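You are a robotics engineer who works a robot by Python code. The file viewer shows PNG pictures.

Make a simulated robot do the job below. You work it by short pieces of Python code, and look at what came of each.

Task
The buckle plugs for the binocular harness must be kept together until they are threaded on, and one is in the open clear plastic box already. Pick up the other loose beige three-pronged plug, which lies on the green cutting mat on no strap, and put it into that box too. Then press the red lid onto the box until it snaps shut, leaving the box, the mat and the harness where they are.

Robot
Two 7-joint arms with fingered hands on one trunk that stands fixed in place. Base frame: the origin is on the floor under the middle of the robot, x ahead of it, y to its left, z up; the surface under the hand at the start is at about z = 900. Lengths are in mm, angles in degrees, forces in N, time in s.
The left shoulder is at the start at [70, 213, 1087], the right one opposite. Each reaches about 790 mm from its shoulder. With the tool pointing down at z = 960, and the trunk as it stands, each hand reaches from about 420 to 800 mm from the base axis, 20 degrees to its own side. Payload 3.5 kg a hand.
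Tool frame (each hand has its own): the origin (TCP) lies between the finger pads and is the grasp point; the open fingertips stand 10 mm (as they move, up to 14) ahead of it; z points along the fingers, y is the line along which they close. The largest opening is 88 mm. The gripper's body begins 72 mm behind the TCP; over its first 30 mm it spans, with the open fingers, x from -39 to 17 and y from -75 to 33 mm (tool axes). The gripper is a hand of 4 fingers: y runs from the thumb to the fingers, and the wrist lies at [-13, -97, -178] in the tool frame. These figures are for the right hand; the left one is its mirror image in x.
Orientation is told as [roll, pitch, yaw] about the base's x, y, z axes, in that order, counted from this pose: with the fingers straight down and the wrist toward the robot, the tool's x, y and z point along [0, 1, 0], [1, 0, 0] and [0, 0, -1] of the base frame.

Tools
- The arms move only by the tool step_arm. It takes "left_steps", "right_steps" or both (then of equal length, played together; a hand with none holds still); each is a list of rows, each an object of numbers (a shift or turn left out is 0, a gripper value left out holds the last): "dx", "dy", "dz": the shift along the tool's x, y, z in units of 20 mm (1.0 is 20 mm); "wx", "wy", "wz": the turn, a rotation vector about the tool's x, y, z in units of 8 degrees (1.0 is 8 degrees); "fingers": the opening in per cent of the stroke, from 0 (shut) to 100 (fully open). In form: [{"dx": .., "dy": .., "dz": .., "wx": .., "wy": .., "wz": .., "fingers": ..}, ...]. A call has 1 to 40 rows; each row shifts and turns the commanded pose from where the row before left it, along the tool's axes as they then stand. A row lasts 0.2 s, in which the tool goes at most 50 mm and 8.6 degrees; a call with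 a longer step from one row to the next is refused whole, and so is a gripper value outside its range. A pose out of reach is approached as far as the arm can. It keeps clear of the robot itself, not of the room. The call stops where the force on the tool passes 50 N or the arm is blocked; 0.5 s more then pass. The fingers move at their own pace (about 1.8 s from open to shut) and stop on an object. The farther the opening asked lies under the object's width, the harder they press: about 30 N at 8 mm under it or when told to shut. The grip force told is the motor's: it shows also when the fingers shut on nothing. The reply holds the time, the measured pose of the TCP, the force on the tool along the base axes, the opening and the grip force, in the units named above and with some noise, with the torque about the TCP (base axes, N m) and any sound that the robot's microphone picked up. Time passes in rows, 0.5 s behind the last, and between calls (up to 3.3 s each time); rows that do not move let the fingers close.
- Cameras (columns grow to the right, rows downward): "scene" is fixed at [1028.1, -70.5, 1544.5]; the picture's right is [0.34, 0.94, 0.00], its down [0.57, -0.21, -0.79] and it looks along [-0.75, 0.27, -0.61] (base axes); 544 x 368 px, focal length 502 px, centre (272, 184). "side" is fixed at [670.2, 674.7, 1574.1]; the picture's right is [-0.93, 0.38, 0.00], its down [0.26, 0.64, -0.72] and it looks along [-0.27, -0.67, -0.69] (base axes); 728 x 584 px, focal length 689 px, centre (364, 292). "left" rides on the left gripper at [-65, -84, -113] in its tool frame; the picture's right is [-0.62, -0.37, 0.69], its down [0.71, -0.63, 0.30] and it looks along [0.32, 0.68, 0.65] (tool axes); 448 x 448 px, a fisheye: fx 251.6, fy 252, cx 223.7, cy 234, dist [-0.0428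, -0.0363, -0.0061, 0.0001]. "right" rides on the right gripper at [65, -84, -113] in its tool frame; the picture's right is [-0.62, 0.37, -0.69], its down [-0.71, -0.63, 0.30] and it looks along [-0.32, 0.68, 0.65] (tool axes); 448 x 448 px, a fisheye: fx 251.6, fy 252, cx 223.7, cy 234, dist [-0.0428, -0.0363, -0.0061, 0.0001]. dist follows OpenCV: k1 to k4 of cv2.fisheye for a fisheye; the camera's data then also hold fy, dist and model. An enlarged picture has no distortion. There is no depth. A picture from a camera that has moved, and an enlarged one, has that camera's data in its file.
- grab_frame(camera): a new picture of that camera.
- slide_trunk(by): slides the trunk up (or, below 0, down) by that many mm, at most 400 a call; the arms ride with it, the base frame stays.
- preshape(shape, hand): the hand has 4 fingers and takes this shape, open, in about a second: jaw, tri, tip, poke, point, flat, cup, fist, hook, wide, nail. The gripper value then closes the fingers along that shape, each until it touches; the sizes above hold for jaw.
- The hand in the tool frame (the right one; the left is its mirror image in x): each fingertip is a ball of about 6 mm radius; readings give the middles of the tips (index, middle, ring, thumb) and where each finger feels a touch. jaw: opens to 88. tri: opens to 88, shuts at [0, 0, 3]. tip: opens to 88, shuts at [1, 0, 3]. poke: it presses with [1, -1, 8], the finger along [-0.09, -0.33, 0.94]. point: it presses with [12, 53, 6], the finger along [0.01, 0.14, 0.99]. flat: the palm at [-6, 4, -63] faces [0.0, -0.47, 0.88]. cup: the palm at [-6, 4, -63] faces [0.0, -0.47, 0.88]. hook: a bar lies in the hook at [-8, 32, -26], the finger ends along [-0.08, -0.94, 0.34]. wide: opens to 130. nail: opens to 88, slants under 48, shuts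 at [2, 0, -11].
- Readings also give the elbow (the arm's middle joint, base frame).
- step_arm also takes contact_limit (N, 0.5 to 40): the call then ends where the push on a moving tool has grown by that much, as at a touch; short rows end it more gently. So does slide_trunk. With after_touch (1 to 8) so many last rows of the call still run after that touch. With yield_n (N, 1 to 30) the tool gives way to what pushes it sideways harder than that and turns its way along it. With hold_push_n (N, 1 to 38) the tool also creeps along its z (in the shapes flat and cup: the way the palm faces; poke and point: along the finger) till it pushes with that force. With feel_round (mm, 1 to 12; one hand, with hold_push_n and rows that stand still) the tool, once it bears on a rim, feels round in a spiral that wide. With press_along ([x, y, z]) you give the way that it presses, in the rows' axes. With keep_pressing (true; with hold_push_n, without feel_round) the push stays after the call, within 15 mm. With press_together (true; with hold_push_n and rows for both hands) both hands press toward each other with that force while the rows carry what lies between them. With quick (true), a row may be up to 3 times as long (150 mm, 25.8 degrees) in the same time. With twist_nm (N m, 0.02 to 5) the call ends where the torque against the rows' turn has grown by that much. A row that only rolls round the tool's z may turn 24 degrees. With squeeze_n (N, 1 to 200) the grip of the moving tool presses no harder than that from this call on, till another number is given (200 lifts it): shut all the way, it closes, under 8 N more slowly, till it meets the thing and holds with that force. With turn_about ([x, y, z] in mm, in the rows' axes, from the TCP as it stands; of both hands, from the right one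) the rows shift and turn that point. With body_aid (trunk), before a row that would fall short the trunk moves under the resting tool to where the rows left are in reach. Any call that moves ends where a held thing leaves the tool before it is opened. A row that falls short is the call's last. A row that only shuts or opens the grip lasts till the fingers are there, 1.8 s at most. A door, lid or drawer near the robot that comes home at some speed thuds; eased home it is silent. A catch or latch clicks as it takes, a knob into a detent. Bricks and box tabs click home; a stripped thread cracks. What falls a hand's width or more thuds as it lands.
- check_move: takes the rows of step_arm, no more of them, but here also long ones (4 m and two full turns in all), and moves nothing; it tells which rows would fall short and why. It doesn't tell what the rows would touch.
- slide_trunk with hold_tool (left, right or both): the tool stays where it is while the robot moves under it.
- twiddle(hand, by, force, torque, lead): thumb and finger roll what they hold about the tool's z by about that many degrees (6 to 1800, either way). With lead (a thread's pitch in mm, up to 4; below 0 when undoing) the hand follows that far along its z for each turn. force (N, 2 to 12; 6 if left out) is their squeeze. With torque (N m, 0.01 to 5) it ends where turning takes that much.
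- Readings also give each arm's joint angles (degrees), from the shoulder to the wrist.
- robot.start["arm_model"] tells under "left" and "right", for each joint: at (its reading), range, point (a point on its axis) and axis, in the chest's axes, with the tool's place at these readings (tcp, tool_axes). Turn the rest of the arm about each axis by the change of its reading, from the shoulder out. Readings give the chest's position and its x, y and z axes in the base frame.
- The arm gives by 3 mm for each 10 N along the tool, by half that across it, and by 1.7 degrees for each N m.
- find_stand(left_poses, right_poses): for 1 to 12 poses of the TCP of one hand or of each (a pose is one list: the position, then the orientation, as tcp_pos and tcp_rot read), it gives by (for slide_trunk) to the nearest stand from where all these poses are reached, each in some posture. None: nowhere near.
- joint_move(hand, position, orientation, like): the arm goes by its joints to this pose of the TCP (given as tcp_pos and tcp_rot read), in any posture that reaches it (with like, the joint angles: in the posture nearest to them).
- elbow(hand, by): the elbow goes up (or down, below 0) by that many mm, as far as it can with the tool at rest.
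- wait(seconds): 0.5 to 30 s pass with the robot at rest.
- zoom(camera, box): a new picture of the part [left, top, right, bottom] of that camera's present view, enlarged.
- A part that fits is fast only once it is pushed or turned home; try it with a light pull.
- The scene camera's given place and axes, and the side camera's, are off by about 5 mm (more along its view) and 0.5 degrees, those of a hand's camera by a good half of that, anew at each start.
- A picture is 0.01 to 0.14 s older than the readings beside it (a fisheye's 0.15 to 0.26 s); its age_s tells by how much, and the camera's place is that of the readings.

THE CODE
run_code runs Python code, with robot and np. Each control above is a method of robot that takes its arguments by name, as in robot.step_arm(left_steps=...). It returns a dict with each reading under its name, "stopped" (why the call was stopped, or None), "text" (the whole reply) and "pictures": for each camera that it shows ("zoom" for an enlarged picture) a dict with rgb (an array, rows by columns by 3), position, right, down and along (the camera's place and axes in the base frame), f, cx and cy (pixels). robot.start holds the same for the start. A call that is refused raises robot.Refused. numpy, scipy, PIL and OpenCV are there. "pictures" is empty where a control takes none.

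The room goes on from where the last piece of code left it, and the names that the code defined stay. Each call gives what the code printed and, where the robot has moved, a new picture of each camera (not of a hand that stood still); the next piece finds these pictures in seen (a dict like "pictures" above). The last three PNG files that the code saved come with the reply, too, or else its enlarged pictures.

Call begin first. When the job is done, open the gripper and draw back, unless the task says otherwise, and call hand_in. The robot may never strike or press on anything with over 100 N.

Request:
begin()

```text
The code runs in /workdir/runs/start0.
t: 0.0
left_tcp_pos: [417.9, 376.0, 1249.0]
left_tcp_rot: [-0.1, 0.1, -0.1]
left_force: [-0.2, 0.0, -0.8]
left_wrist_torque: [-0.01, 0.03, -0.01]
left_finger_gap: 87.8
left_grip_force: 0.1
left_shape: jaw
left_fingertips: [[-4.9, 48.7, 2.1], [8.5, 50.2, 3.3], [23.0, 49.6, 0.2], [-0.1, -49.2, 0.9]]
left_joint angles: [169.8, -3.3, -61.7, 79.2, -74.7, -46.4, 18.7]
left_elbow: [136.6, 222.0, 1376.5]
right_tcp_pos: [532.2, -48.0, 1220.6]
right_tcp_rot: [-0.1, 0.1, 0.0]
right_force: [0.2, 0.8, -0.6]
right_wrist_torque: [-0.02, 0.0, 0.0]
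right_finger_gap: 87.7
right_grip_force: 0.1
right_shape: jaw
right_fingertips: [[4.9, 49.0, 2.4], [-8.8, 50.1, 3.7], [-22.9, 50.0, 0.0], [0.3, -50.0, 1.5]]
right_joint angles: [158.4, -2.5, 44.7, 64.9, 59.5, -47.3, -22.5]
right_elbow: [194.0, -182.8, 1352.9]
trunk travel left (down, up): [-650.0, 190.0]
chest position: [2.6, 1.4, 1087.2]
chest axes: [[1.0, 0.0, -0.0024], [0.0, 1.0, -0.001], [0.0024, 0.001, 1.0]]
at 0 s; pictures: scene, right, left, side
```

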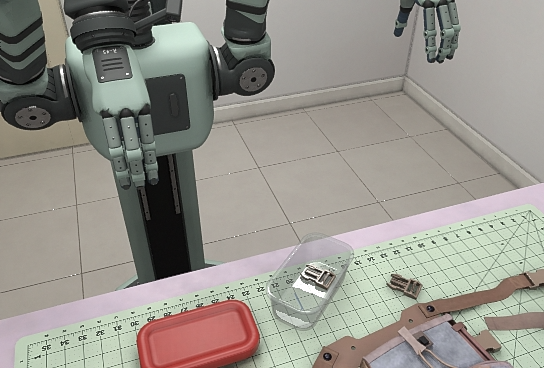

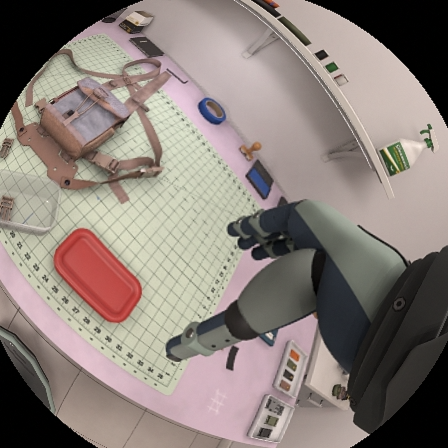

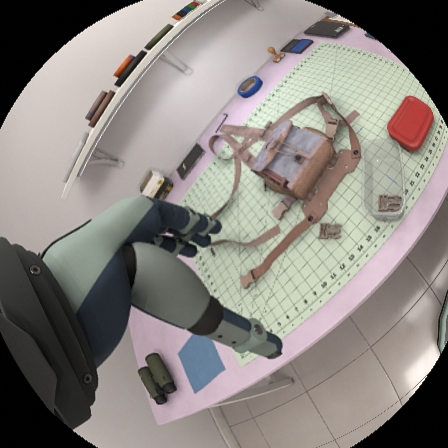

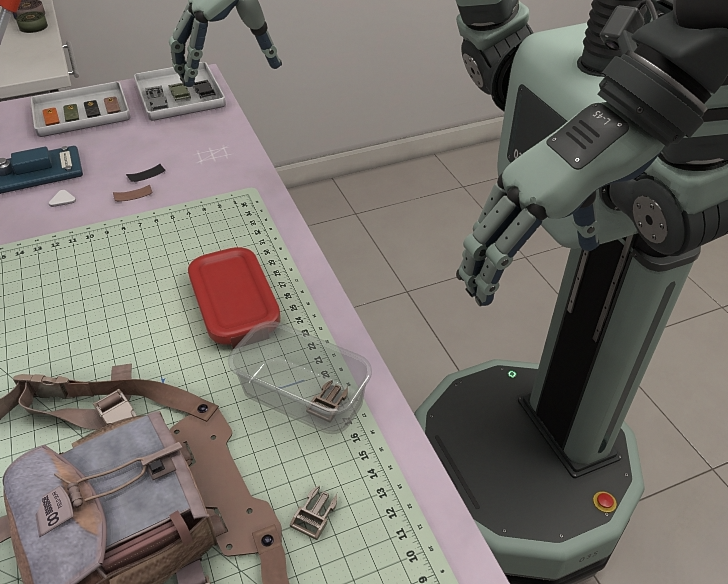

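```python
import json
print(robot.start.keys())
for k,v in robot.start['pictures'].items(): print(k,{a:(b if a!='rgb' else b.shape) for a,b in v.items()})
print(robot.start['arm_model'])
z1=robot.zoom(camera='side',box=[170,230,390,450])
z2=robot.zoom(camera='side',box=[260,460,370,570])
z3=robot.zoom(camera='scene',box=[250,210,440,350])
print(z1['text'])
for z in (z1,z2,z3):
    print({a:(b if a!='rgb' else b.shape) for a,b in z['pictures']['zoom'].items()})
```

```text
dict_keys(['stopped', 'text', 't', 'left_tcp_pos', 'left_tcp_rot', 'left_force', 'left_wrist_torque', 'left_finger_gap', 'left_grip_force', 'left_shape', 'left_fingertips', 'left_joint angles', 'left_elbow', 'right_tcp_pos', 'right_tcp_rot', 'right_force', 'right_wrist_torque', 'right_finger_gap', 'right_grip_force', 'right_shape', 'right_fingertips', 'right_joint angles', 'right_elbow', 'trunk travel left (down, up)', 'chest position', 'chest axes', 'pictures', 'arm_model'])
scene {'position': array([1028.1,  -70.5, 1544.5]), 'right': array([0.3379, 0.9412, 0.    ]), 'down': array([ 0.5738, -0.206 , -0.7927]), 'along': array([-0.746 ,  0.2679, -0.6096]), 'f': 502.4, 'cx': 272.0, 'cy': 184.0, 'age_s': 0.134, 'rgb': (368, 544, 3)}
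right {'position': array([ 450.1,   16.6, 1334.3]), 'right': array([ 0.3698, -0.6187,  0.6932]), 'down': array([-0.6286, -0.716 , -0.3037]), 'along': array([ 0.6842, -0.3235, -0.6536]), 'f': 251.6, 'cx': 223.7, 'cy': 234.0, 'fy': 252.0, 'dist': array([-0.0428, -0.0363, -0.0061,  0.0001]), 'model': 'fisheye', 'age_s': 0.201, 'rgb': (448, 448, 3)}
left {'position': array([ 334.9,  310. , 1360.8]), 'right': array([-0.3711, -0.6192, -0.692 ]), 'down': array([-0.629 ,  0.7158, -0.3032]), 'along': array([ 0.683 ,  0.3228, -0.6551]), 'f': 251.6, 'cx': 223.7, 'cy': 234.0, 'fy': 252.0, 'dist': array([-0.0428, -0.0363, -0.0061,  0.0001]), 'model': 'fisheye', 'age_s': 0.158, 'rgb': (448, 448, 3)}
side {'position': array([ 670.2,  674.7, 1574.1]), 'right': array([-0.9252,  0.3796,  0.    ]), 'down': array([ 0.2629,  0.6408, -0.7212]), 'along': array([-0.2738, -0.6673, -0.6927]), 'f': 688.8, 'cx': 364.0, 'cy': 292.0, 'age_s': 0.1, 'rgb': (584, 728, 3)}
{'left': {'at': [169.82, -3.32, -61.67, 79.23, -74.74, -46.42, 18.71], 'range': [[-66.0, 170.0], [-23.0, 147.0], [-147.0, 147.0], [2.0, 144.0], [-84.0, 84.0], [-115.0, 115.0], [-172.0, 172.0]], 'point': [[67.4, 144.4, 0.5], [67.4, 211.8, 0.5], [82.8, 206.6, 87.5], [132.6, 219.9, 289.7], [245.8, 402.3, 351.6], [315.4, 385.5, 341.9], [348.7, 385.6, 298.0]], 'axis': [[0.0, -1.0, -0.001], [-0.9847, -0.0002, 0.1744], [-0.1741, 0.0589, -0.983], [-0.862, 0.4735, 0.181], [0.082, -0.2221, 0.9716], [-0.2558, -0.9469, -0.1948], [-0.6047, -0.0005, 0.7965]], 'slides': [False, False, False, False, False, False, False], 'tcp': [412.9, 373.1, 164.4], 'tool_axes': [[0.0003, 1.0, 0.0009], [1.0, -0.0003, 0.0036], [0.0036, 0.0009, -1.0]]}, 'right': {'at': [158.39, -2.47, 44.66, 64.89, 59.51, -47.27, -22.46], 'range': [[-66.0, 170.0], [-23.0, 147.0], [-147.0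, 147.0], [2.0, 144.0], [-84.0, 84.0], [-115.0, 115.0], [-172.0, 172.0]], 'point': [[67.4, -146.4, 0.2], [67.4, -213.9, 0.1], [99.8, -210.2, 82.4], [194.2, -181.2, 266.2], [360.7, -43.8, 323.7], [429.5, -64.0, 314.3], [462.8, -64.0, 270.5]], 'axis': [[0.0, -1.0, -0.001], [0.9306, 0.0004, -0.3661], [0.3657, 0.0422, 0.9298], [-0.6653, 0.7104, 0.2295], [-0.055, 0.2599, -0.9641], [-0.3039, -0.9241, -0.2318], [0.605, 0.0008, -0.7962]], 'slides': [False, False, False, False, False, False, False], 'tcp': [527.1, -51.3, 136.9], 'tool_axes': [[-0.0003, 1.0, 0.0007], [1.0, 0.0003, 0.004], [0.004, 0.0007, -1.0]]}}
2.65 times; it has an f, cx and cy of its own
{'position': array([ 670.2,  674.7, 1574.1]), 'right': array([-0.9252,  0.3796,  0.    ]), 'down': array([ 0.2629,  0.6408, -0.7212]), 'along': array([-0.2738, -0.6673, -0.6927]), 'f': 1828.6, 'cx': 587.0, 'cy': 164.6, 'age_s': 0.1, 'rgb': (584, 728, 3)}
{'position': array([ 670.2,  674.7, 1574.1]), 'right': array([-0.9252,  0.3796,  0.    ]), 'down': array([ 0.2629,  0.6408, -0.7212]), 'along': array([-0.2738, -0.6673, -0.6927]), 'f': 3657.1, 'cx': 624.1, 'cy': -891.9, 'age_s': 0.1, 'rgb': (584, 728, 3)}
{'position': array([1028.1,  -70.5, 1544.5]), 'right': array([0.3379, 0.9412, 0.    ]), 'down': array([ 0.5738, -0.206 , -0.7927]), 'along': array([-0.746 ,  0.2679, -0.6096]), 'f': 1320.6, 'cx': 80.1, 'cy': -68.3, 'age_s': 0.134, 'rgb': (368, 544, 3)}
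at 0 s; pictures: 002_zoom.png, 003_zoom.png, 004_zoom.png
```

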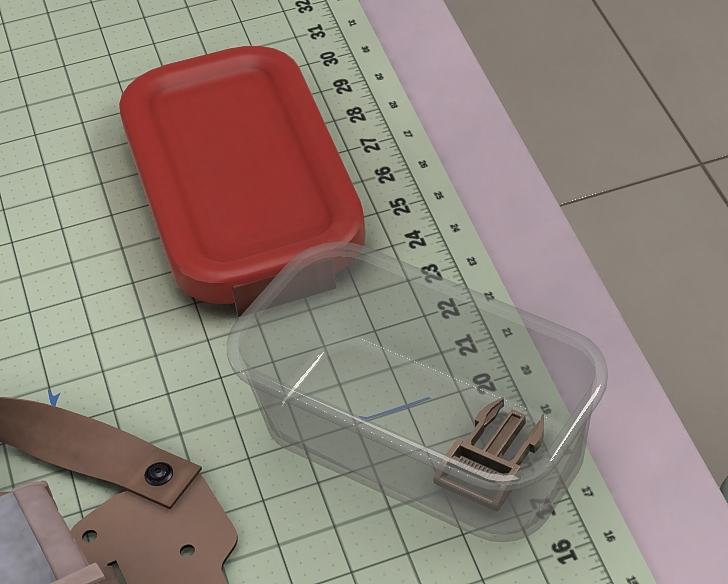

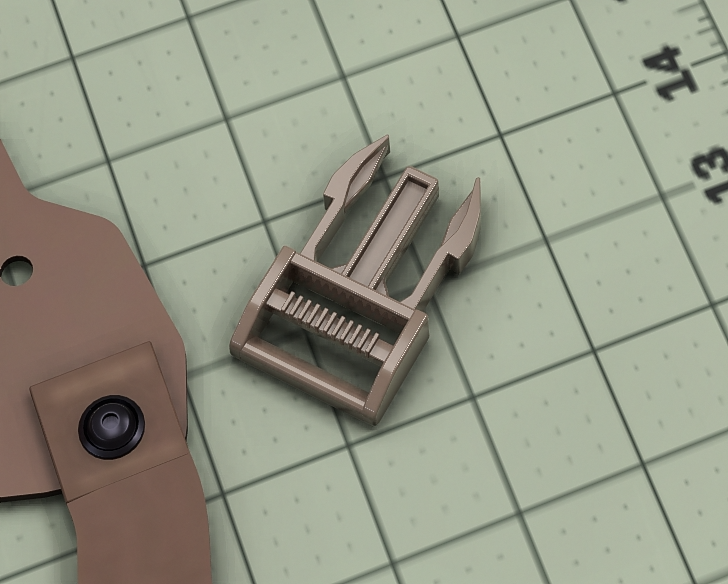

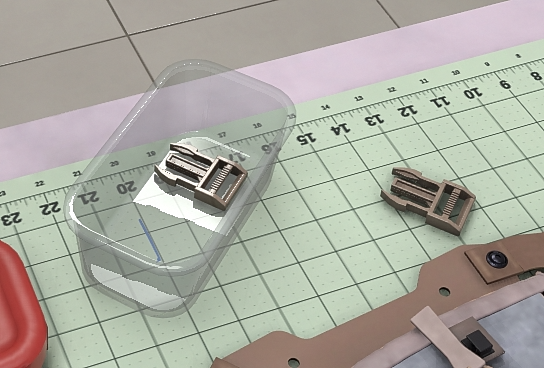

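```python
import cv2
from PIL import Image
from scipy.spatial.transform import Rotation as Rot
from scipy.optimize import least_squares
def ray(c,u,v):
    if c.get('model')=='fisheye':
        K=np.array([[c['f'],0,c['cx']],[0,c['fy'],c['cy']],[0,0,1.]])
        p=cv2.fisheye.undistortPoints(np.array([[[u,v]]],float),K,np.array(c['dist'],float))[0,0]
    else: p=[(u-c['cx'])/c['f'],(v-c['cy'])/c['f']]
    d=np.array(c['along'])+p[0]*np.array(c['right'])+p[1]*np.array(c['down'])
    return d/np.linalg.norm(d)
def onz(c,u,v,z):
    d=ray(c,u,v); o=np.array(c['position']); return o+d*(z-o[2])/d[2]
def proj(c,P):
    P=np.asarray(P,float); q=P-np.array(c['position'])
    x=q@np.array(c['right']);y=q@np.array(c['down']);z=q@np.array(c['along'])
    if c.get('model')=='fisheye':
        r=np.hypot(x,y)+1e-9; th=np.arctan2(r,z); k=c['dist']
        td=th*(1+k[0]*th**2+k[1]*th**4+k[2]*th**6+k[3]*th**8)
        return np.stack([c['cx']+c['f']*td*x/r,c['cy']+c['fy']*td*y/r],-1)
    return np.stack([c['cx']+c['f']*x/z,c['cy']+c['f']*y/z],-1)
def tri(obs):
    A=np.zeros((3,3));b=np.zeros(3)
    for c,u,v in obs:
        d=ray(c,u,v);M=np.eye(3)-np.outer(d,d);A+=M;b+=M@np.array(c['position'])
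    P=np.linalg.solve(A,b)
    return P,[float(np.linalg.norm(np.cross(P-np.array(c['position']),ray(c,u,v)))) for c,u,v in obs]
def ortho(c,x0,x1,y0,y1,z,s=3,grid=None):
    # picture: up = +x, left = +y
    xs=np.arange(x1,x0,-1/s);ys=np.arange(y1,y0,-1/s)
    X,Y=np.meshgrid(xs,ys,indexing='ij')
    uv=proj(c,np.stack([X,Y,np.full_like(X,z)],-1)).astype(np.float32)-PO
    im=cv2.remap(np.ascontiguousarray(c['rgb']),uv[...,0],uv[...,1],cv2.INTER_CUBIC)
    if grid:
        for x in np.arange(np.ceil(x0/grid)*grid,x1,grid):
            r=int((x1-x)*s);cv2.line(im,(0,r),(8,r),(0,0,255),1);cv2.putText(im,str(int(x)),(9,r+4),0,.4,(0,0,255),1)
        for y in np.arange(np.ceil(y0/grid)*grid,y1,grid):
            r=int((y1-y)*s);cv2.line(im,(r,0),(r,8),(0,0,255),1);cv2.putText(im,str(int(y)),(r-12,20),0,.4,(0,0,255),1)
    return im
PO=np.float32(0.0)
def save(im,n): Image.fromarray(im).save(n)
def zm(cam,box): return robot.zoom(camera=cam,box=[int(b) for b in box])['pictures']['zoom']
S0=robot.start['pictures']
Z1,Z2,Z3=[z['pictures']['zoom'] for z in (z1,z2,z3)]
print('plug prong tip1',tri([(Z2,388,136),(Z3,380,198)]))
print('plug prong tip2',tri([(Z2,479,178),(Z3,392,168)]))
print('rivet',tri([(Z2,111,420),(Z3,497,258)]))
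print('hole',tri([(Z2,16,270),(Z3,444,291)]))
print('blue1',tri([(Z1,430,399),(Z3,140,220)]))
print('blue2',tri([(Z1,361,419),(Z3,160,261)]))
Z4=zm('side',[225,310,380,440])
Z5=zm('scene',[255,225,370,340])
Z6=zm('scene',[125,280,275,368])
```

```text
plug prong tip1 (array([567.16619251, 294.15334315, 906.36577721]), [1.6813825269391558, 1.6813825269392266])
plug prong tip2 (array([552.8174837 , 311.65977906, 910.98096892]), [0.1731978742143302, 0.17319787421434094])
rivet (array([636.2699882 , 333.37495007, 911.45824917]), [0.765086355866022, 0.7650863558662325])
hole (array([644.03403653, 293.50904179, 906.86462301]), [0.23387220790578372, 0.23387220790569635])
blue1 (array([532.77058667, 147.03452937, 903.72721899]), [0.2847717562559368, 0.28477175625600987])
blue2 (array([566.23426945, 146.48873829, 904.11510314]), [0.17750266062299094, 0.1775026606229577])
at 0 s; pictures: 005_zoom.png, 006_zoom.png, 007_zoom.png
```

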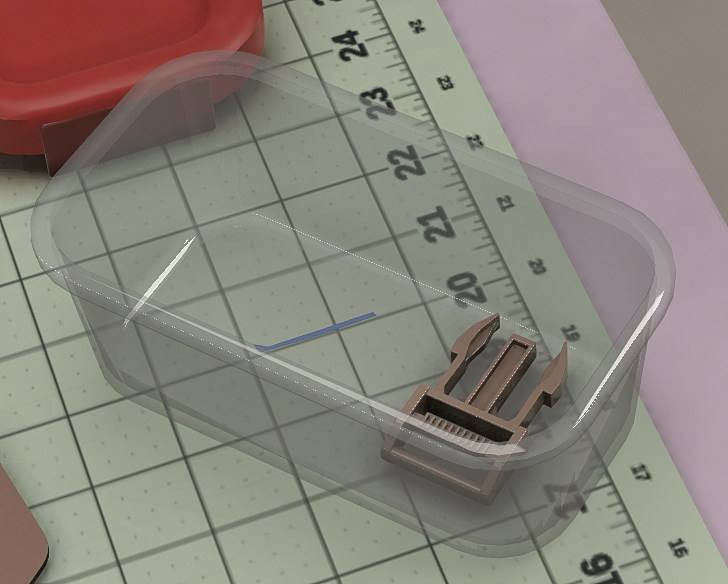

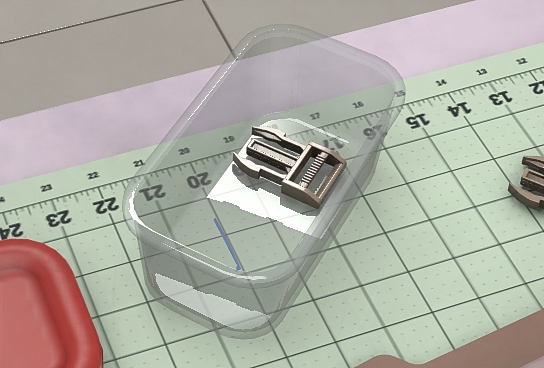

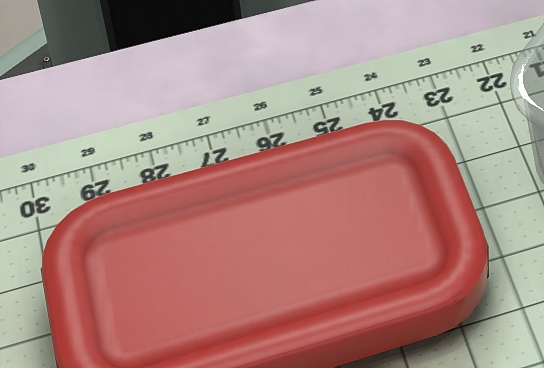

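```python
Z7=zm('side',[175,235,295,355])
save(Z7['rgb'],'a.png')
a=ortho(S0['side'],440,700,-80,360,904,2.2,20); b=ortho(S0['scene'],440,700,-80,360,904,2.2,20)
save(np.vstack([a,b]),'b.png')
Z8=zm('right',[40,215,155,330])
save(Z8['rgb'],'c.png')
```

```text
at 0 s; pictures: a.png, b.png, c.png
```

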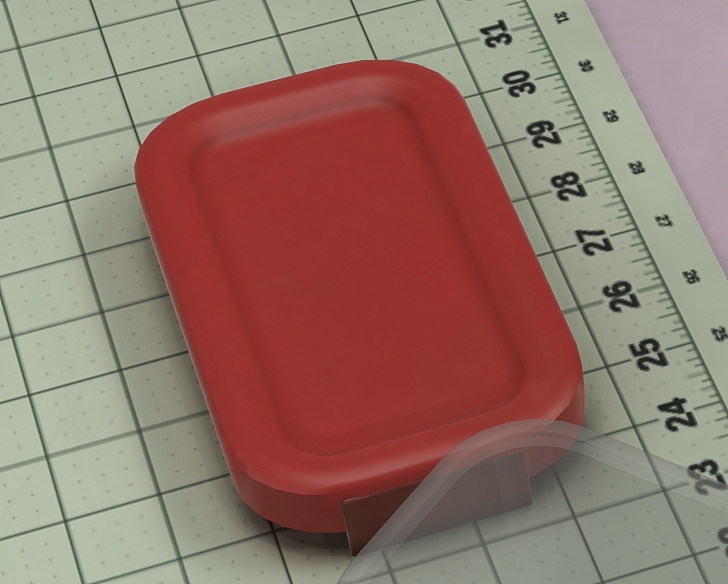

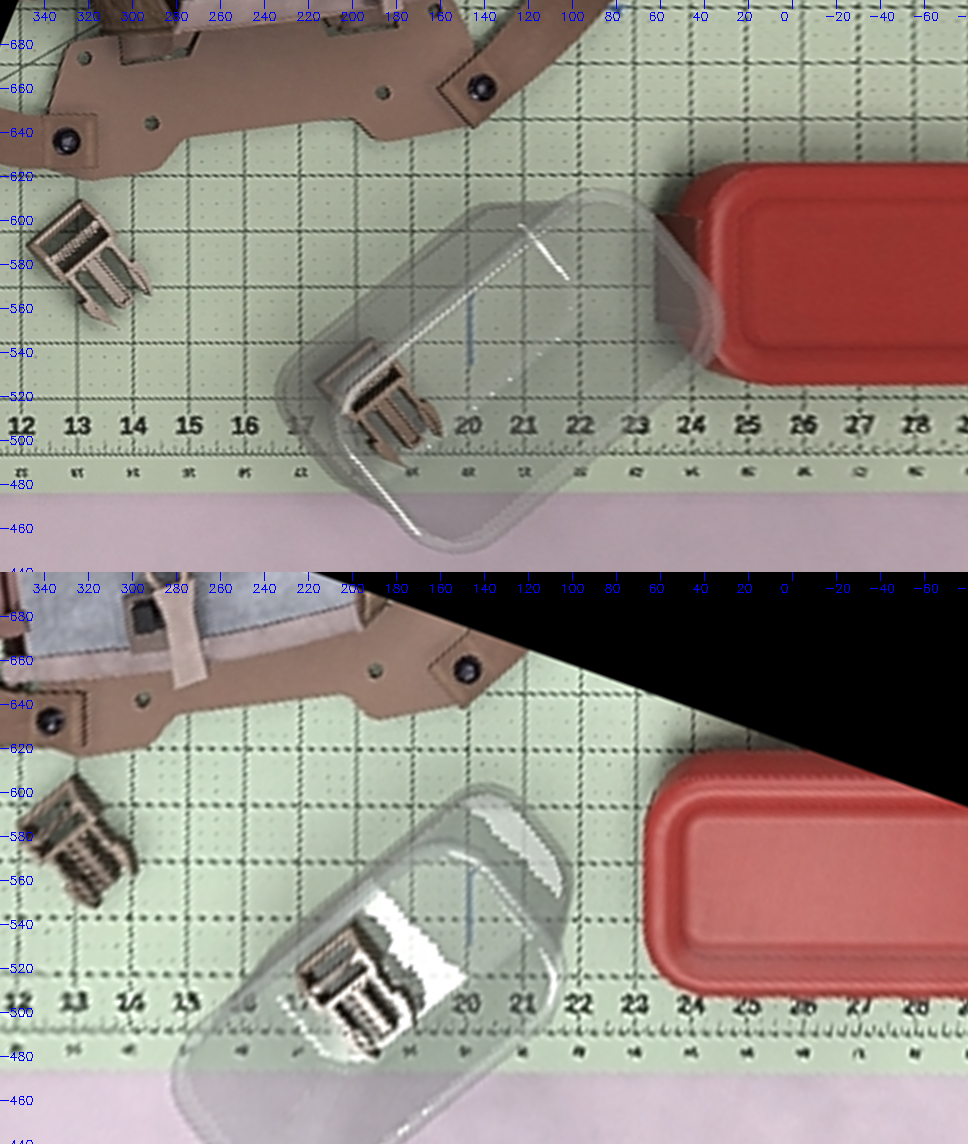

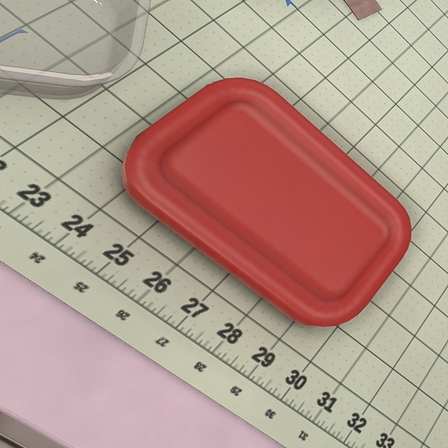

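```python
PO=np.float32(0.5)
G=25.4
def corr(c,d):
    # d: 3 shifts (mm), 3 rotvec (deg) in the base frame
    R=Rot.from_rotvec(np.radians(d[3:6])).as_matrix()
    o=dict(c); o['position']=np.array(c['position'])+d[:3]
    for k in('right','down','along'): o[k]=R@np.array(c[k])
    return o
def gp(m,i,j):
    # m: x0,y0,z,theta ; i along x, j along y
    t=np.radians(m[3]); i=np.asarray(i,float); j=np.asarray(j,float)
    return np.stack([m[0]+G*(i*np.cos(t)-j*np.sin(t)),m[1]+G*(i*np.sin(t)+j*np.cos(t)),m[2]+0*i],-1)
def detect(c,m,rng=6,s=4,irange=range(0,16),jrange=range(-15,16),thr=0.6):
    out=[]; h=8
    n=int((h+rng)*s); a=np.arange(-n,n+1)/s
    t=np.arange(-h*s,h*s+1)/s
    T=-np.maximum(np.exp(-t[:,None]**2/(2*.55**2)),np.exp(-t[None,:]**2/(2*.55**2))).astype(np.float32)
    g=c['rgb'].astype(np.float32); gray=g.mean(2); H,W=gray.shape
    for i in irange:
        for j in jrange:
            P=gp(m,i,j)
            if (P-c['position'])@c['along']<30: continue
            X,Y=np.meshgrid(P[0]+a,P[1]+a,indexing='ij')
            uv=(proj(c,np.stack([X,Y,0*X+P[2]],-1))-0.5).astype(np.float32)
            if uv.min()<1 or uv[...,0].max()>W-2 or uv[...,1].max()>H-2: continue
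            p=cv2.remap(gray,uv[...,0],uv[...,1],cv2.INTER_CUBIC)
            r=cv2.matchTemplate(p,T,cv2.TM_CCOEFF_NORMED)
            k=np.unravel_index(r.argmax(),r.shape)
            if r[k]<thr or min(k)==0 or max(k)==r.shape[0]-1: continue
            def sub(a,b,c_): return 0.5*(a-c_)/(a-2*b+c_)
            dx=(k[0]+sub(r[k[0]-1,k[1]],r[k],r[k[0]+1,k[1]]))/s-rng
            dy=(k[1]+sub(r[k[0],k[1]-1],r[k],r[k[0],k[1]+1]))/s-rng
            out.append((i,j,*proj(c,P+[dx,dy,0]),dx,dy,r[k]))
    return np.array(out)
m0=np.array([518.5,147,904,0])
views={'side':[zm('side',b) for b in ([0,180,243,375],[150,180,393,375],[200,389,443,584],[0,300,243,495])],
       'scene':[zm('scene',b) for b in ([0,245,181,368],[180,230,361,353],[363,200,544,323],[250,245,431,368])],
       'right':[zm('right',b) for b in ([60,140,220,300],[70,240,230,400],[0,30,150,180])],
       'left':[zm('left',b) for b in ([240,190,380,330],[300,50,440,190],[170,170,300,300])]}
D={}
for k,vs in views.items():
    D[k]=[detect(c,m0,rng=9) for c in vs]
    for d in D[k]:
        if len(d): print(k,len(d),np.median(d[:,4:],0).round(2),d[:,4:6].std(0).round(2))
save(views['right'][0]['rgb'],'a.png')
```

```text
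side 111 [0.2  2.4  0.91] [0.31 0.36]
side 44 [0.54 1.85 0.89] [0.24 0.24]
side 32 [0.08 1.22 0.89] [0.11 0.25]
side 50 [-0.04  2.41  0.9 ] [0.26 1.82]
scene 6 [-2.1   0.15  0.9 ] [0.2  3.31]
scene 15 [-0.19  0.8   0.82] [0.46 0.37]
scene 42 [1.09 1.51 0.9 ] [2.77 0.49]
scene 37 [0.18 0.93 0.88] [2.03 0.46]
right 135 [ 3.86 -3.05  0.94] [1.25 1.73]
right 73 [ 4.56 -1.66  0.93] [1.65 1.37]
right 53 [ 5.   -6.45  0.8 ] [4.46 2.46]
left 77 [-1.37  2.98  0.93] [2.52 1.33]
left 58 [-3.97  1.39  0.7 ] [1.89 5.98]
left 57 [-5.36  1.9   0.94] [3.42 0.88]
at 0 s; pictures: a.png
```

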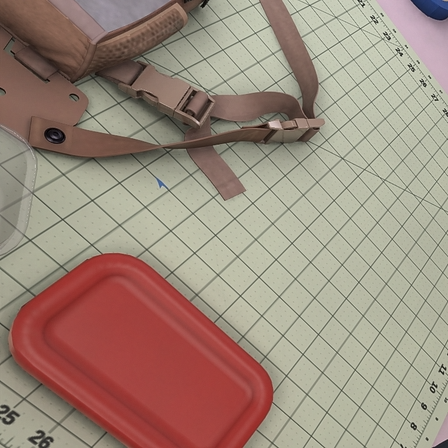

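```python
names=['side','scene','right','left']
def res(p,D=D):
    global G
    m=p[:4]; G=p[4]; r=[]
    for n,k in enumerate(names):
        d=p[5+6*n:11+6*n]
        for c,det in zip(views[k],D[k]):
            if len(det)==0: continue
            det=det[det[:,6]>0.75]
            if len(det)==0: continue
            cc=corr(c,d); P=gp(m,det[:,0],det[:,1])
            e=(proj(cc,P)-det[:,2:4])*(np.linalg.norm(P-cc['position'],axis=1)/c['f'])[:,None]
            r.append(e.ravel()/0.15)
        sc=1 if n<2 else .6
        r.append(d[:3]/(4*sc)*.5); r.append(d[3:]/(.4*sc)*.5)
    return np.concatenate(r)
p0=np.r_[m0,25.4,np.zeros(24)]
s=least_squares(res,p0,loss='soft_l1'); s=least_squares(res,s.x,loss='cauchy')
p=s.x; r=res(p); print(p[:5].round(3)); print(p[5:].reshape(4,6).round(2)); print(np.median(abs(r))*.15,(abs(r)>3).mean())
MAT=p[:4].copy(); CAL={k:p[5+6*n:11+6*n] for n,k in enumerate(names)}
```

```text
[ 4.500450e+02  1.452300e+01  1.360121e+03  1.470000e-01 -0.000000e+00]
[[-2.2015e+02 -6.6018e+02 -2.1398e+02  0.0000e+00 -0.0000e+00  0.0000e+00]
 [-5.7805e+02  8.5020e+01 -1.8438e+02 -0.0000e+00  0.0000e+00  0.0000e+00]
 [-5.0000e-02 -2.0800e+00  2.5820e+01  0.0000e+00  0.0000e+00  0.0000e+00]
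 [ 1.1515e+02 -2.9548e+02 -6.8000e-01  0.0000e+00 -0.0000e+00  0.0000e+00]]
4.011000098962358e-06 0.006540697674418605
at 0 s; pictures: none, as the robot has not moved
```

```python
def res(p,D=D):
    global G
    m=p[:4]; G=p[4]; r=[]
    for n,k in enumerate(names):
        d=p[5+6*n:11+6*n]
        for c,det in zip(views[k],D[k]):
            if len(det)==0: continue
            det=det[det[:,6]>0.75]
            if len(det)==0: continue
            cc=corr(c,d); P=gp(m,det[:,0],det[:,1])
            e=(proj(cc,P)-det[:,2:4])*([900,850,550,600][n]/c['f'])
            r.append(e.ravel()/0.15)
        sc=1 if n<2 else .6
        r.append(d[:3]/(4*sc)*.5); r.append(d[3:]/(.4*sc)*.5)
    r.append([(p[4]-25.4)/.3])
    return np.concatenate(r)
s=least_squares(res,p0,loss='soft_l1'); s=least_squares(res,s.x,loss='cauchy')
p=s.x; r=res(p); print(p[:5].round(3)); print(p[5:].reshape(4,6).round(2)); print(np.median(abs(r))*.15,(abs(r)>3).mean())
MAT=p[:4].copy(); CAL={k:p[5+6*n:11+6*n] for n,k in enumerate(names)}
```

```text
[ 5.24224e+02  1.47684e+02  8.97925e+02 -1.05000e-01  2.54480e+01]
[[ 6.61  0.13 -1.16  0.12 -0.12 -0.21]
 [ 0.14  0.53 -2.57  0.04 -0.53  0.14]
 [-0.57  1.8   0.46  0.17  0.2   0.11]
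 [-0.93 -2.19  0.81 -0.21 -0.48 -0.03]]
0.056292832899208736 0.015250544662309368
at 0 s; pictures: none, as the robot has not moved
```

```python
def C(c,k): return corr(c,CAL[k])
def rr(cx,cy,z,yaw,L,W,R,n=400):
    # rounded rectangle, long axis along direction yaw
    pts=[]
    for sx,sy,a0 in((1,1,0),(-1,1,90),(-1,-1,180),(1,-1,270)):
        a=np.radians(np.linspace(a0,a0+90,16))
        pts+=list(np.stack([sx*(L/2-R)+R*np.cos(a),sy*(W/2-R)+R*np.sin(a)],1))
    pts=np.array(pts+[pts[0]]); t=np.radians(yaw)
    return np.stack([cx+pts[:,0]*np.cos(t)-pts[:,1]*np.sin(t),cy+pts[:,0]*np.sin(t)+pts[:,1]*np.cos(t),z+0*pts[:,0]],1)
def sd(P,cx,cy,yaw,L,W,R):
    t=np.radians(yaw); a=(P[...,0]-cx)*np.cos(t)+(P[...,1]-cy)*np.sin(t); b=-(P[...,0]-cx)*np.sin(t)+(P[...,1]-cy)*np.cos(t)
    qa=abs(a)-(L/2-R); qb=abs(b)-(W/2-R)
    return np.hypot(np.maximum(qa,0),np.maximum(qb,0))+np.minimum(np.maximum(qa,qb),0)-R
def draw(c,curves,im=None,k=1):
    im=np.ascontiguousarray(c['rgb']).copy() if im is None else im
    if k!=1: im=cv2.resize(im,None,fx=k,fy=k,interpolation=cv2.INTER_CUBIC)
    for n,P in enumerate(curves):
        uv=((proj(c,P)*k-.5)*16).astype(np.int32)
        cv2.polylines(im,[uv],False,[(0,0,255),(255,255,0),(0,255,0),(255,0,255),(0,255,255)][n%5],1,cv2.LINE_AA,4)
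    return im
cs,cc=C(Z4,'side'),C(Z5,'scene')
ps=[(32,225),(36,203),(60,168),(100,120),(140,79),(175,57),(215,50),(250,57),(350,101),(450,145),(550,188),(630,223),(665,247),(675,275),(667,308),(640,352),(590,428),(560,457),(515,470),(470,464),(400,434),(300,388),(200,343),(100,298),(50,270),(35,250)]
pc=[(124,208),(130,188),(160,145),(200,88),(232,44),(255,27),(280,24),(310,31),(350,47),(385,61),(404,78),(407,97),(398,116),(135,236),(170,257),(220,277),(255,284)]
def rb(q):
    return np.r_[sd(np.array([onz(cs,u,v,q[2]) for u,v in ps]),q[0],q[1],*q[3:]),sd(np.array([onz(cc,u,v,q[2]) for u,v in pc]),q[0],q[1],*q[3:])]
s=least_squares(rb,[545,165,950,-50,150,85,20],loss='soft_l1'); BOX=s.x; print(BOX.round(2)); print(rb(BOX).round(1))
save(draw(cs,[rr(*BOX)]),'a.png'); save(draw(cc,[rr(*BOX)],k=1.5),'b.png')
Z9=zm('left',[345,125,440,230]); save(draw(C(Z9,'left'),[rr(*BOX)],k=1.5),'c.png')
```

```text
[549.05 168.71 956.27 -51.26 164.18  88.35  24.28]
[-1.1 -0.7  0.   0.9  0.4  1.1  1.   0.1 -0.7 -1.3 -1.7 -2.  -0.6 -0.5
 -0.6  0.   0.5  1.1  0.6 -0.3 -0.1 -0.1  0.1  0.4 -0.2 -0.5 -1.2 -1.
  0.9  3.6  5.3  3.4  0.8 -0.9 -0.6 -0.1  0.3  0.2  0.8  0.4  1.4 -0.9
 -1.4]
at 0 s; pictures: a.png, b.png, c.png
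```

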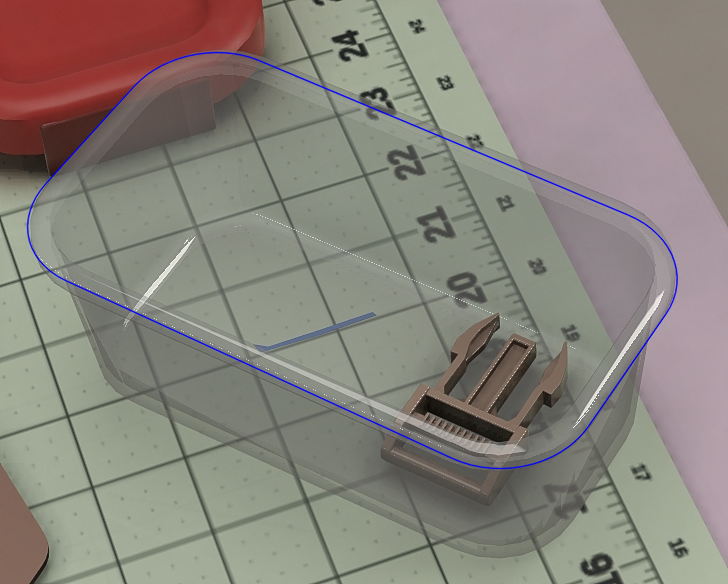

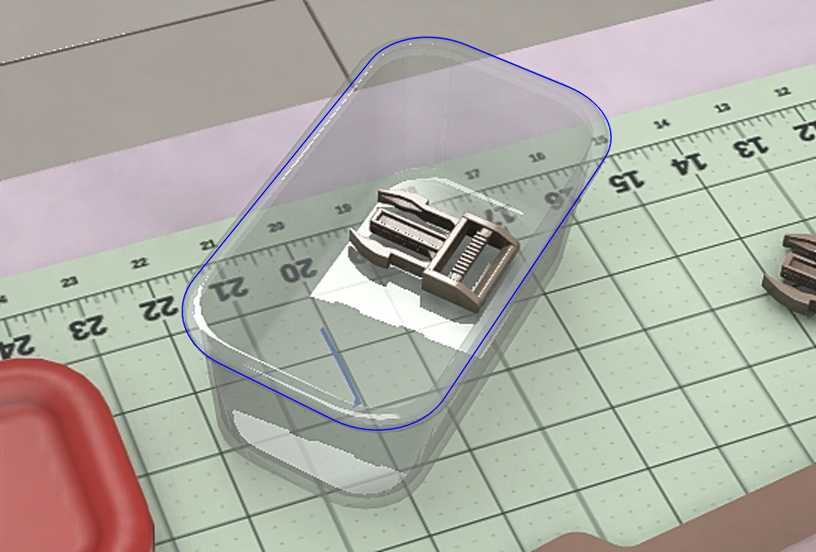

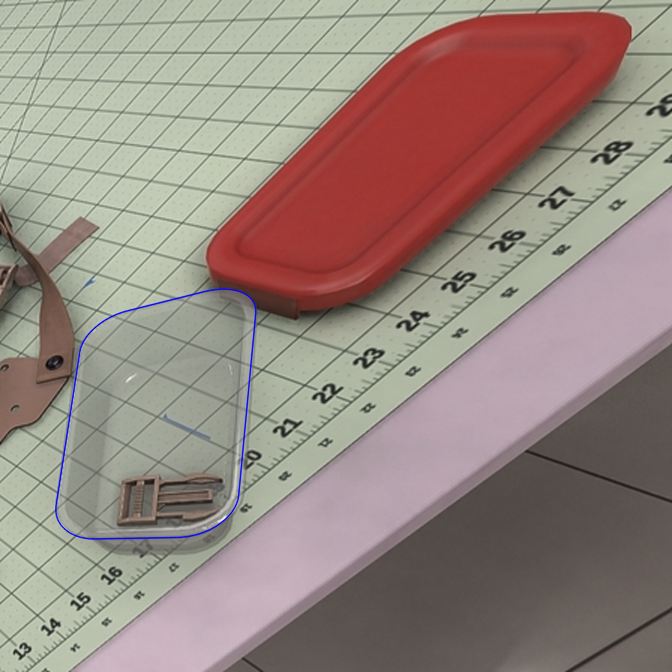

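```python
R0=np.array([[0,1,0],[1,0,0],[0,0,-1.]])
def RM(rpy): return Rot.from_euler('xyz',rpy,degrees=True).as_matrix()@R0
def RPY(R): return Rot.from_matrix(R@R0.T).as_euler('xyz',degrees=True)
last=robot.start
def pose(h,r=None):
    r=r or last
    return np.array(r[h+'_tcp_pos'],float),RM(r[h+'_tcp_rot'])
def rows_to(p0,Ra,p1,Rb,step=25,ang=6,fingers=None,n=None):
    rv=Rot.from_matrix(Ra.T@Rb).as_rotvec(degrees=True); d=np.asarray(p1,float)-p0
    n=n or max(1,int(np.ceil(max(np.linalg.norm(d)/step,np.linalg.norm(rv)/ang))))
    rows=[];R=Ra.copy()
    for i in range(n):
        l=R.T@d/n/20; w=rv/n/8
        row=dict(dx=l[0],dy=l[1],dz=l[2],wx=w[0],wy=w[1],wz=w[2]); row={k:float(v) for k,v in row.items()}
        if fingers is not None: row['fingers']=float(fingers)
        rows.append(row); R=R@Rot.from_rotvec(rv/n,degrees=True).as_matrix()
    return rows
def show(r,h):
    print('t',r['t'],h,r[h+'_tcp_pos'],r[h+'_tcp_rot'],'F',r[h+'_force'],'T',r[h+'_wrist_torque'],'gap',r[h+'_finger_gap'],'grip',r[h+'_grip_force'],'stop',r['stopped'])
    for l in r['text'].split('\n'):
        if not l.startswith(('t:','left_','right_','trunk tr','chest')) or 'touch' in l or 'feel' in l: print('   ',l)
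def step(h,rows,**kw):
    global last
    last=robot.step_arm(**{h+'_steps':rows},**kw); show(last,h); return last
def go(h,p,rpy=None,stp=25,ang=6,fingers=None,tail=0,**kw):
    p0,Ra=pose(h); Rb=Ra if rpy is None else RM(rpy)
    return step(h,rows_to(p0,Ra,p,Rb,stp,ang,fingers)+[{}]*tail,**kw)
def chk(h,wps):
    p0,Ra=pose(h); rows=[]
    for p,rpy in wps:
        rows+=rows_to(p0,Ra,p,RM(rpy),100,25); p0,Ra=np.array(p,float),RM(rpy)
    print(robot.check_move(**{h+'_steps':rows})['text'])
def ctl(name,h,**kw):
    global last
    last=getattr(robot,name)(**kw); show(last,h); return last
Z10=zm('scene',[375,260,435,310])
a=ortho(C(Z2,'side'),540,630,270,370,906,6,10); b=ortho(C(Z10,'scene'),540,630,270,370,906,6,10)
save(np.hstack([a,b]),'a.png'); save(cv2.resize(Z10['rgb'],None,fx=1.5,fy=1.5),'b.png')
chk('left',[([590,320,1050],[0,0,-55]),([590,320,905],[0,0,-55]),([590,320,1020],[0,0,-55]),([560,150,1020],[0,0,-52]),([560,150,910],[0,0,-52])])
```

```text
every row is in reach
left fingertips at the last pose, as now bent (base frame): [[587.0, 107.0, 908.0], [599.0, 115.0, 907.0], [610.0, 124.0, 910.0], [530.0, 188.0, 909.0]]
at 0 s; pictures: scene, side, a.png, b.png
```

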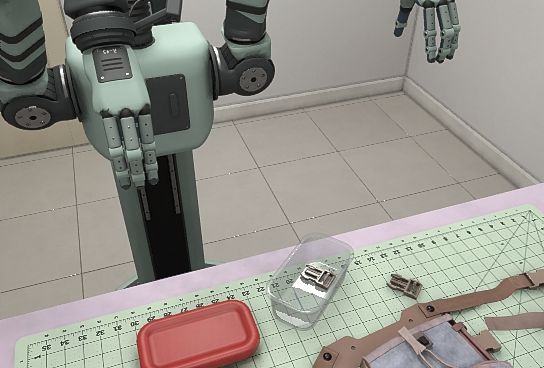

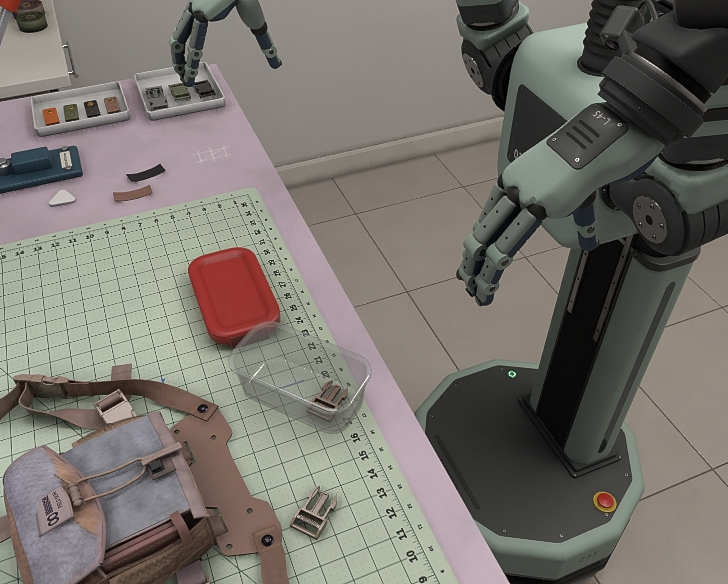

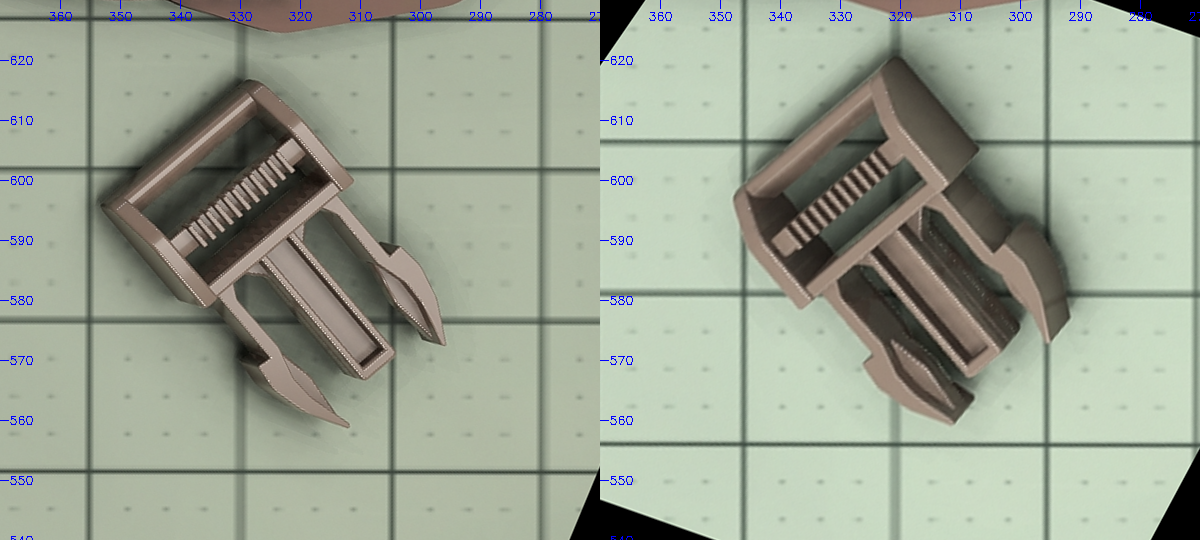

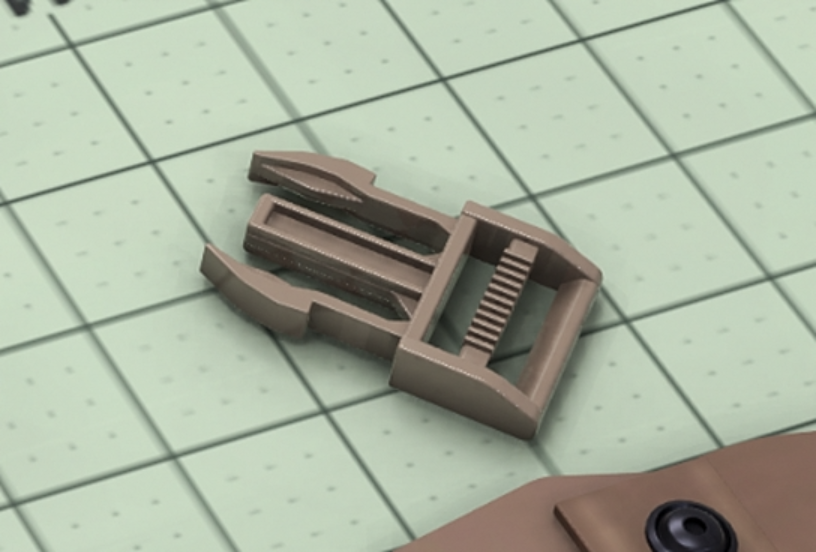

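```python
go('left',[595,328,1060],[0,0,-49],stp=30)
ctl('preshape','left',shape='nail',hand='left')
r=step('left',[{'fingers':50}]+[{}]*3)
print(r['text'])
HV=[]
def handview(h,boxes):
    out=[zm(h,b) for b in boxes]; HV.append((h,pose(h),out)); return out
o=handview('left',[[144,130,324,310],[250,80,430,260]])
```

```text
t 2.4 left [596.1, 327.0, 1062.5] [0.1, 0.0, -48.6] F [-0.4, -0.3, 0.4] T [0.02, -0.02, 0.02] gap 87.8 grip 0.1 stop None
    left joints allow a turn about the tool's z of: [0.0, -80.0]
t 3.3 left [598.1, 328.2, 1062.0] [0.1, 0.0, -48.6] F [-0.9, -0.3, -0.1] T [0.01, 0.01, 0.02] gap 88.0 grip 0.0 stop None
t 6.0 left [594.6, 326.1, 1063.5] [0.0, -0.1, -48.6] F [-0.2, -0.3, 0.9] T [0.0, -0.02, 0.03] gap 44.0 grip 0.1 stop None
    left joints allow a turn about the tool's z of: [0.0, -80.0]
t: 6.0
left_tcp_pos: [594.6, 326.1, 1063.5]
left_tcp_rot: [0.0, -0.1, -48.6]
left_force: [-0.2, -0.3, 0.9]
left_mean force: [0.02, -0.12, 0.02]
left_wrist_torque: [0.0, -0.02, 0.03]
left_finger_gap: 44.0
left_grip_force: 0.1
left_shape: nail
left_fingertips: [[0.3, 28.9, -9.2], [7.0, -2.8, -39.8], [21.4, -6.3, -45.3], [-1.1, -28.0, -12.0]]
left_joint angles: [131.3, 23.8, -19.5, 43.7, -70.5, -51.0, -10.7]
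left_elbow: [289.4, 341.7, 1239.9]
right_tcp_pos: [532.3, -48.8, 1220.6]
right_tcp_rot: [-0.1, 0.2, 0.0]
right_force: [-0.2, -0.4, -0.7]
right_mean force: [0.05, -0.03, -0.01]
right_wrist_torque: [0.01, -0.03, -0.01]
right_finger_gap: 87.7
right_grip_force: 0.0
right_shape: jaw
right_fingertips: [[4.9, 49.0, 2.4], [-8.8, 50.1, 3.7], [-22.9, 50.0, 0.0], [0.3, -50.0, 1.5]]
right_joint angles: [158.6, -2.4, 44.7, 65.0, 59.6, -47.4, -22.5]
right_elbow: [197.1, -182.2, 1349.9]
left joints allow a turn about the tool's z of: [0.0, -80.0]
trunk travel left (down, up): [-650.0, 190.0]
chest position: [4.0, 0.9, 1086.8]
chest axes: [[1.0, 0.0, -0.0032], [0.0, 1.0, -0.0012], [0.0032, 0.0012, 1.0]]
at 6 s; pictures: scene, left, side, 031_zoom.png, 032_zoom.png
```

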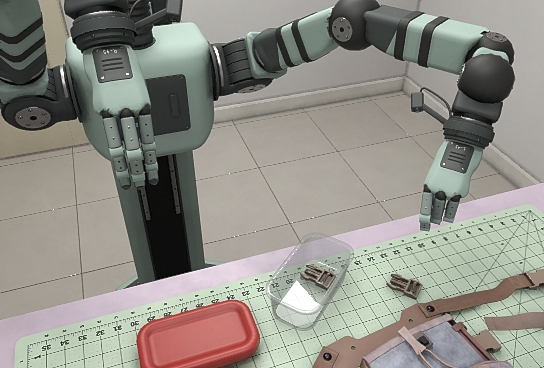

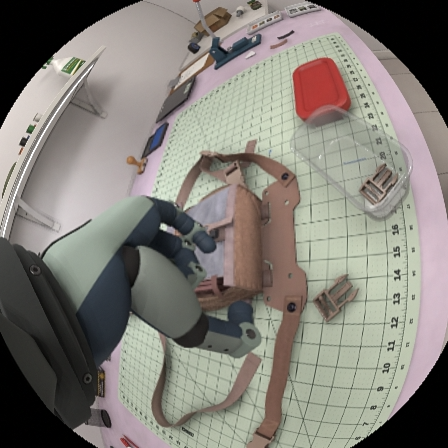

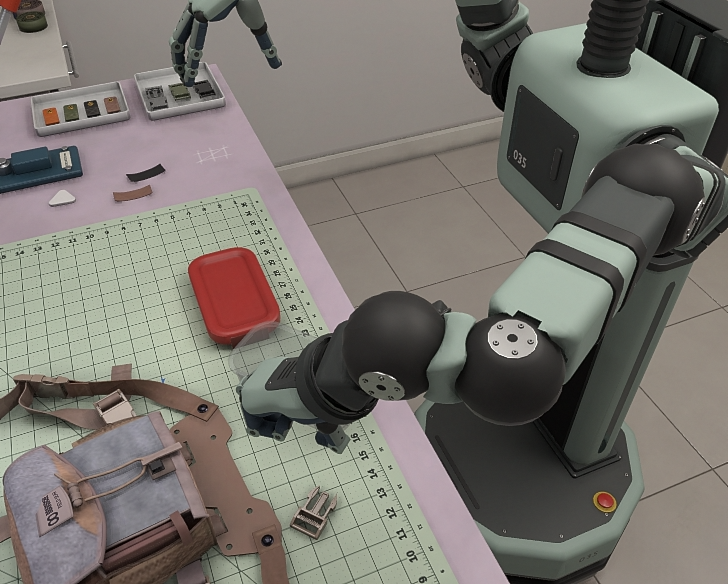

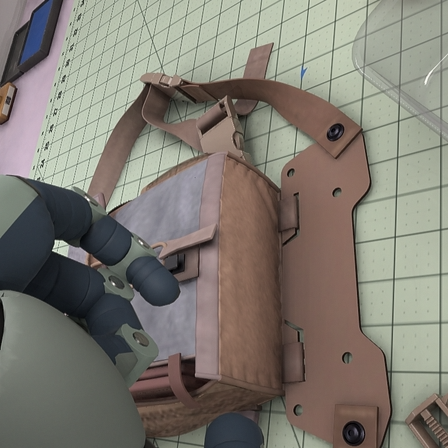

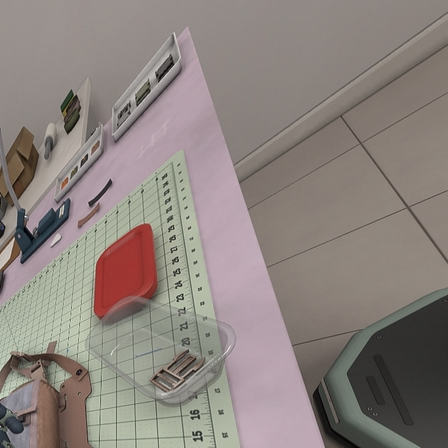

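```python
def pnp(cs,d0=np.zeros(6),it=2,irange=range(0,16),jrange=range(-15,16)):
    d=np.array(d0,float)
    for k in range(it):
        dets=[detect(corr(c,d),MAT,rng=8 if k==0 else 2.5,thr=.75,irange=irange,jrange=jrange) for c in cs]
        def f(d):
            r=[]
            for c,t in zip(cs,dets):
                if len(t): r.append(((proj(corr(c,d),gp(MAT,t[:,0],t[:,1]))-t[:,2:4])*300/c['f']).ravel()/.1)
            return np.concatenate(r+[d[:3]/20,d[3:]/3])
        d=least_squares(f,d,loss='soft_l1').x; d=least_squares(f,d,loss='cauchy').x
    r=f(d); print('pnp n',len(r)//2,'med',round(np.median(abs(r))*.1,3),'d',d.round(2))
    return d
G=p[4]
OBS=[]
def handobs(h,boxes,d0=None):
    cs=[zm(h,b) for b in boxes]
    d=pnp(cs,np.zeros(6) if d0 is None else d0)
    OBS.append((h,cs[0],d,pose(h))); return [corr(c,d) for c in cs]
o=handobs('left',[[280,220,420,360],[280,100,420,240],[210,50,330,170],[250,330,370,448]])
a=ortho(o[0],540,630,270,370,906,6,10)
save(a,'a.png');save(o[1]['rgb'],'b.png'); save(draw(o[1],[rr(*BOX)],k=2),'c.png')
```

```text
pnp n 278 med 0.035 d [-0.26  1.09 -0.86 -0.43 -0.19 -0.2 ]
at 6 s; pictures: a.png, b.png, c.png
```

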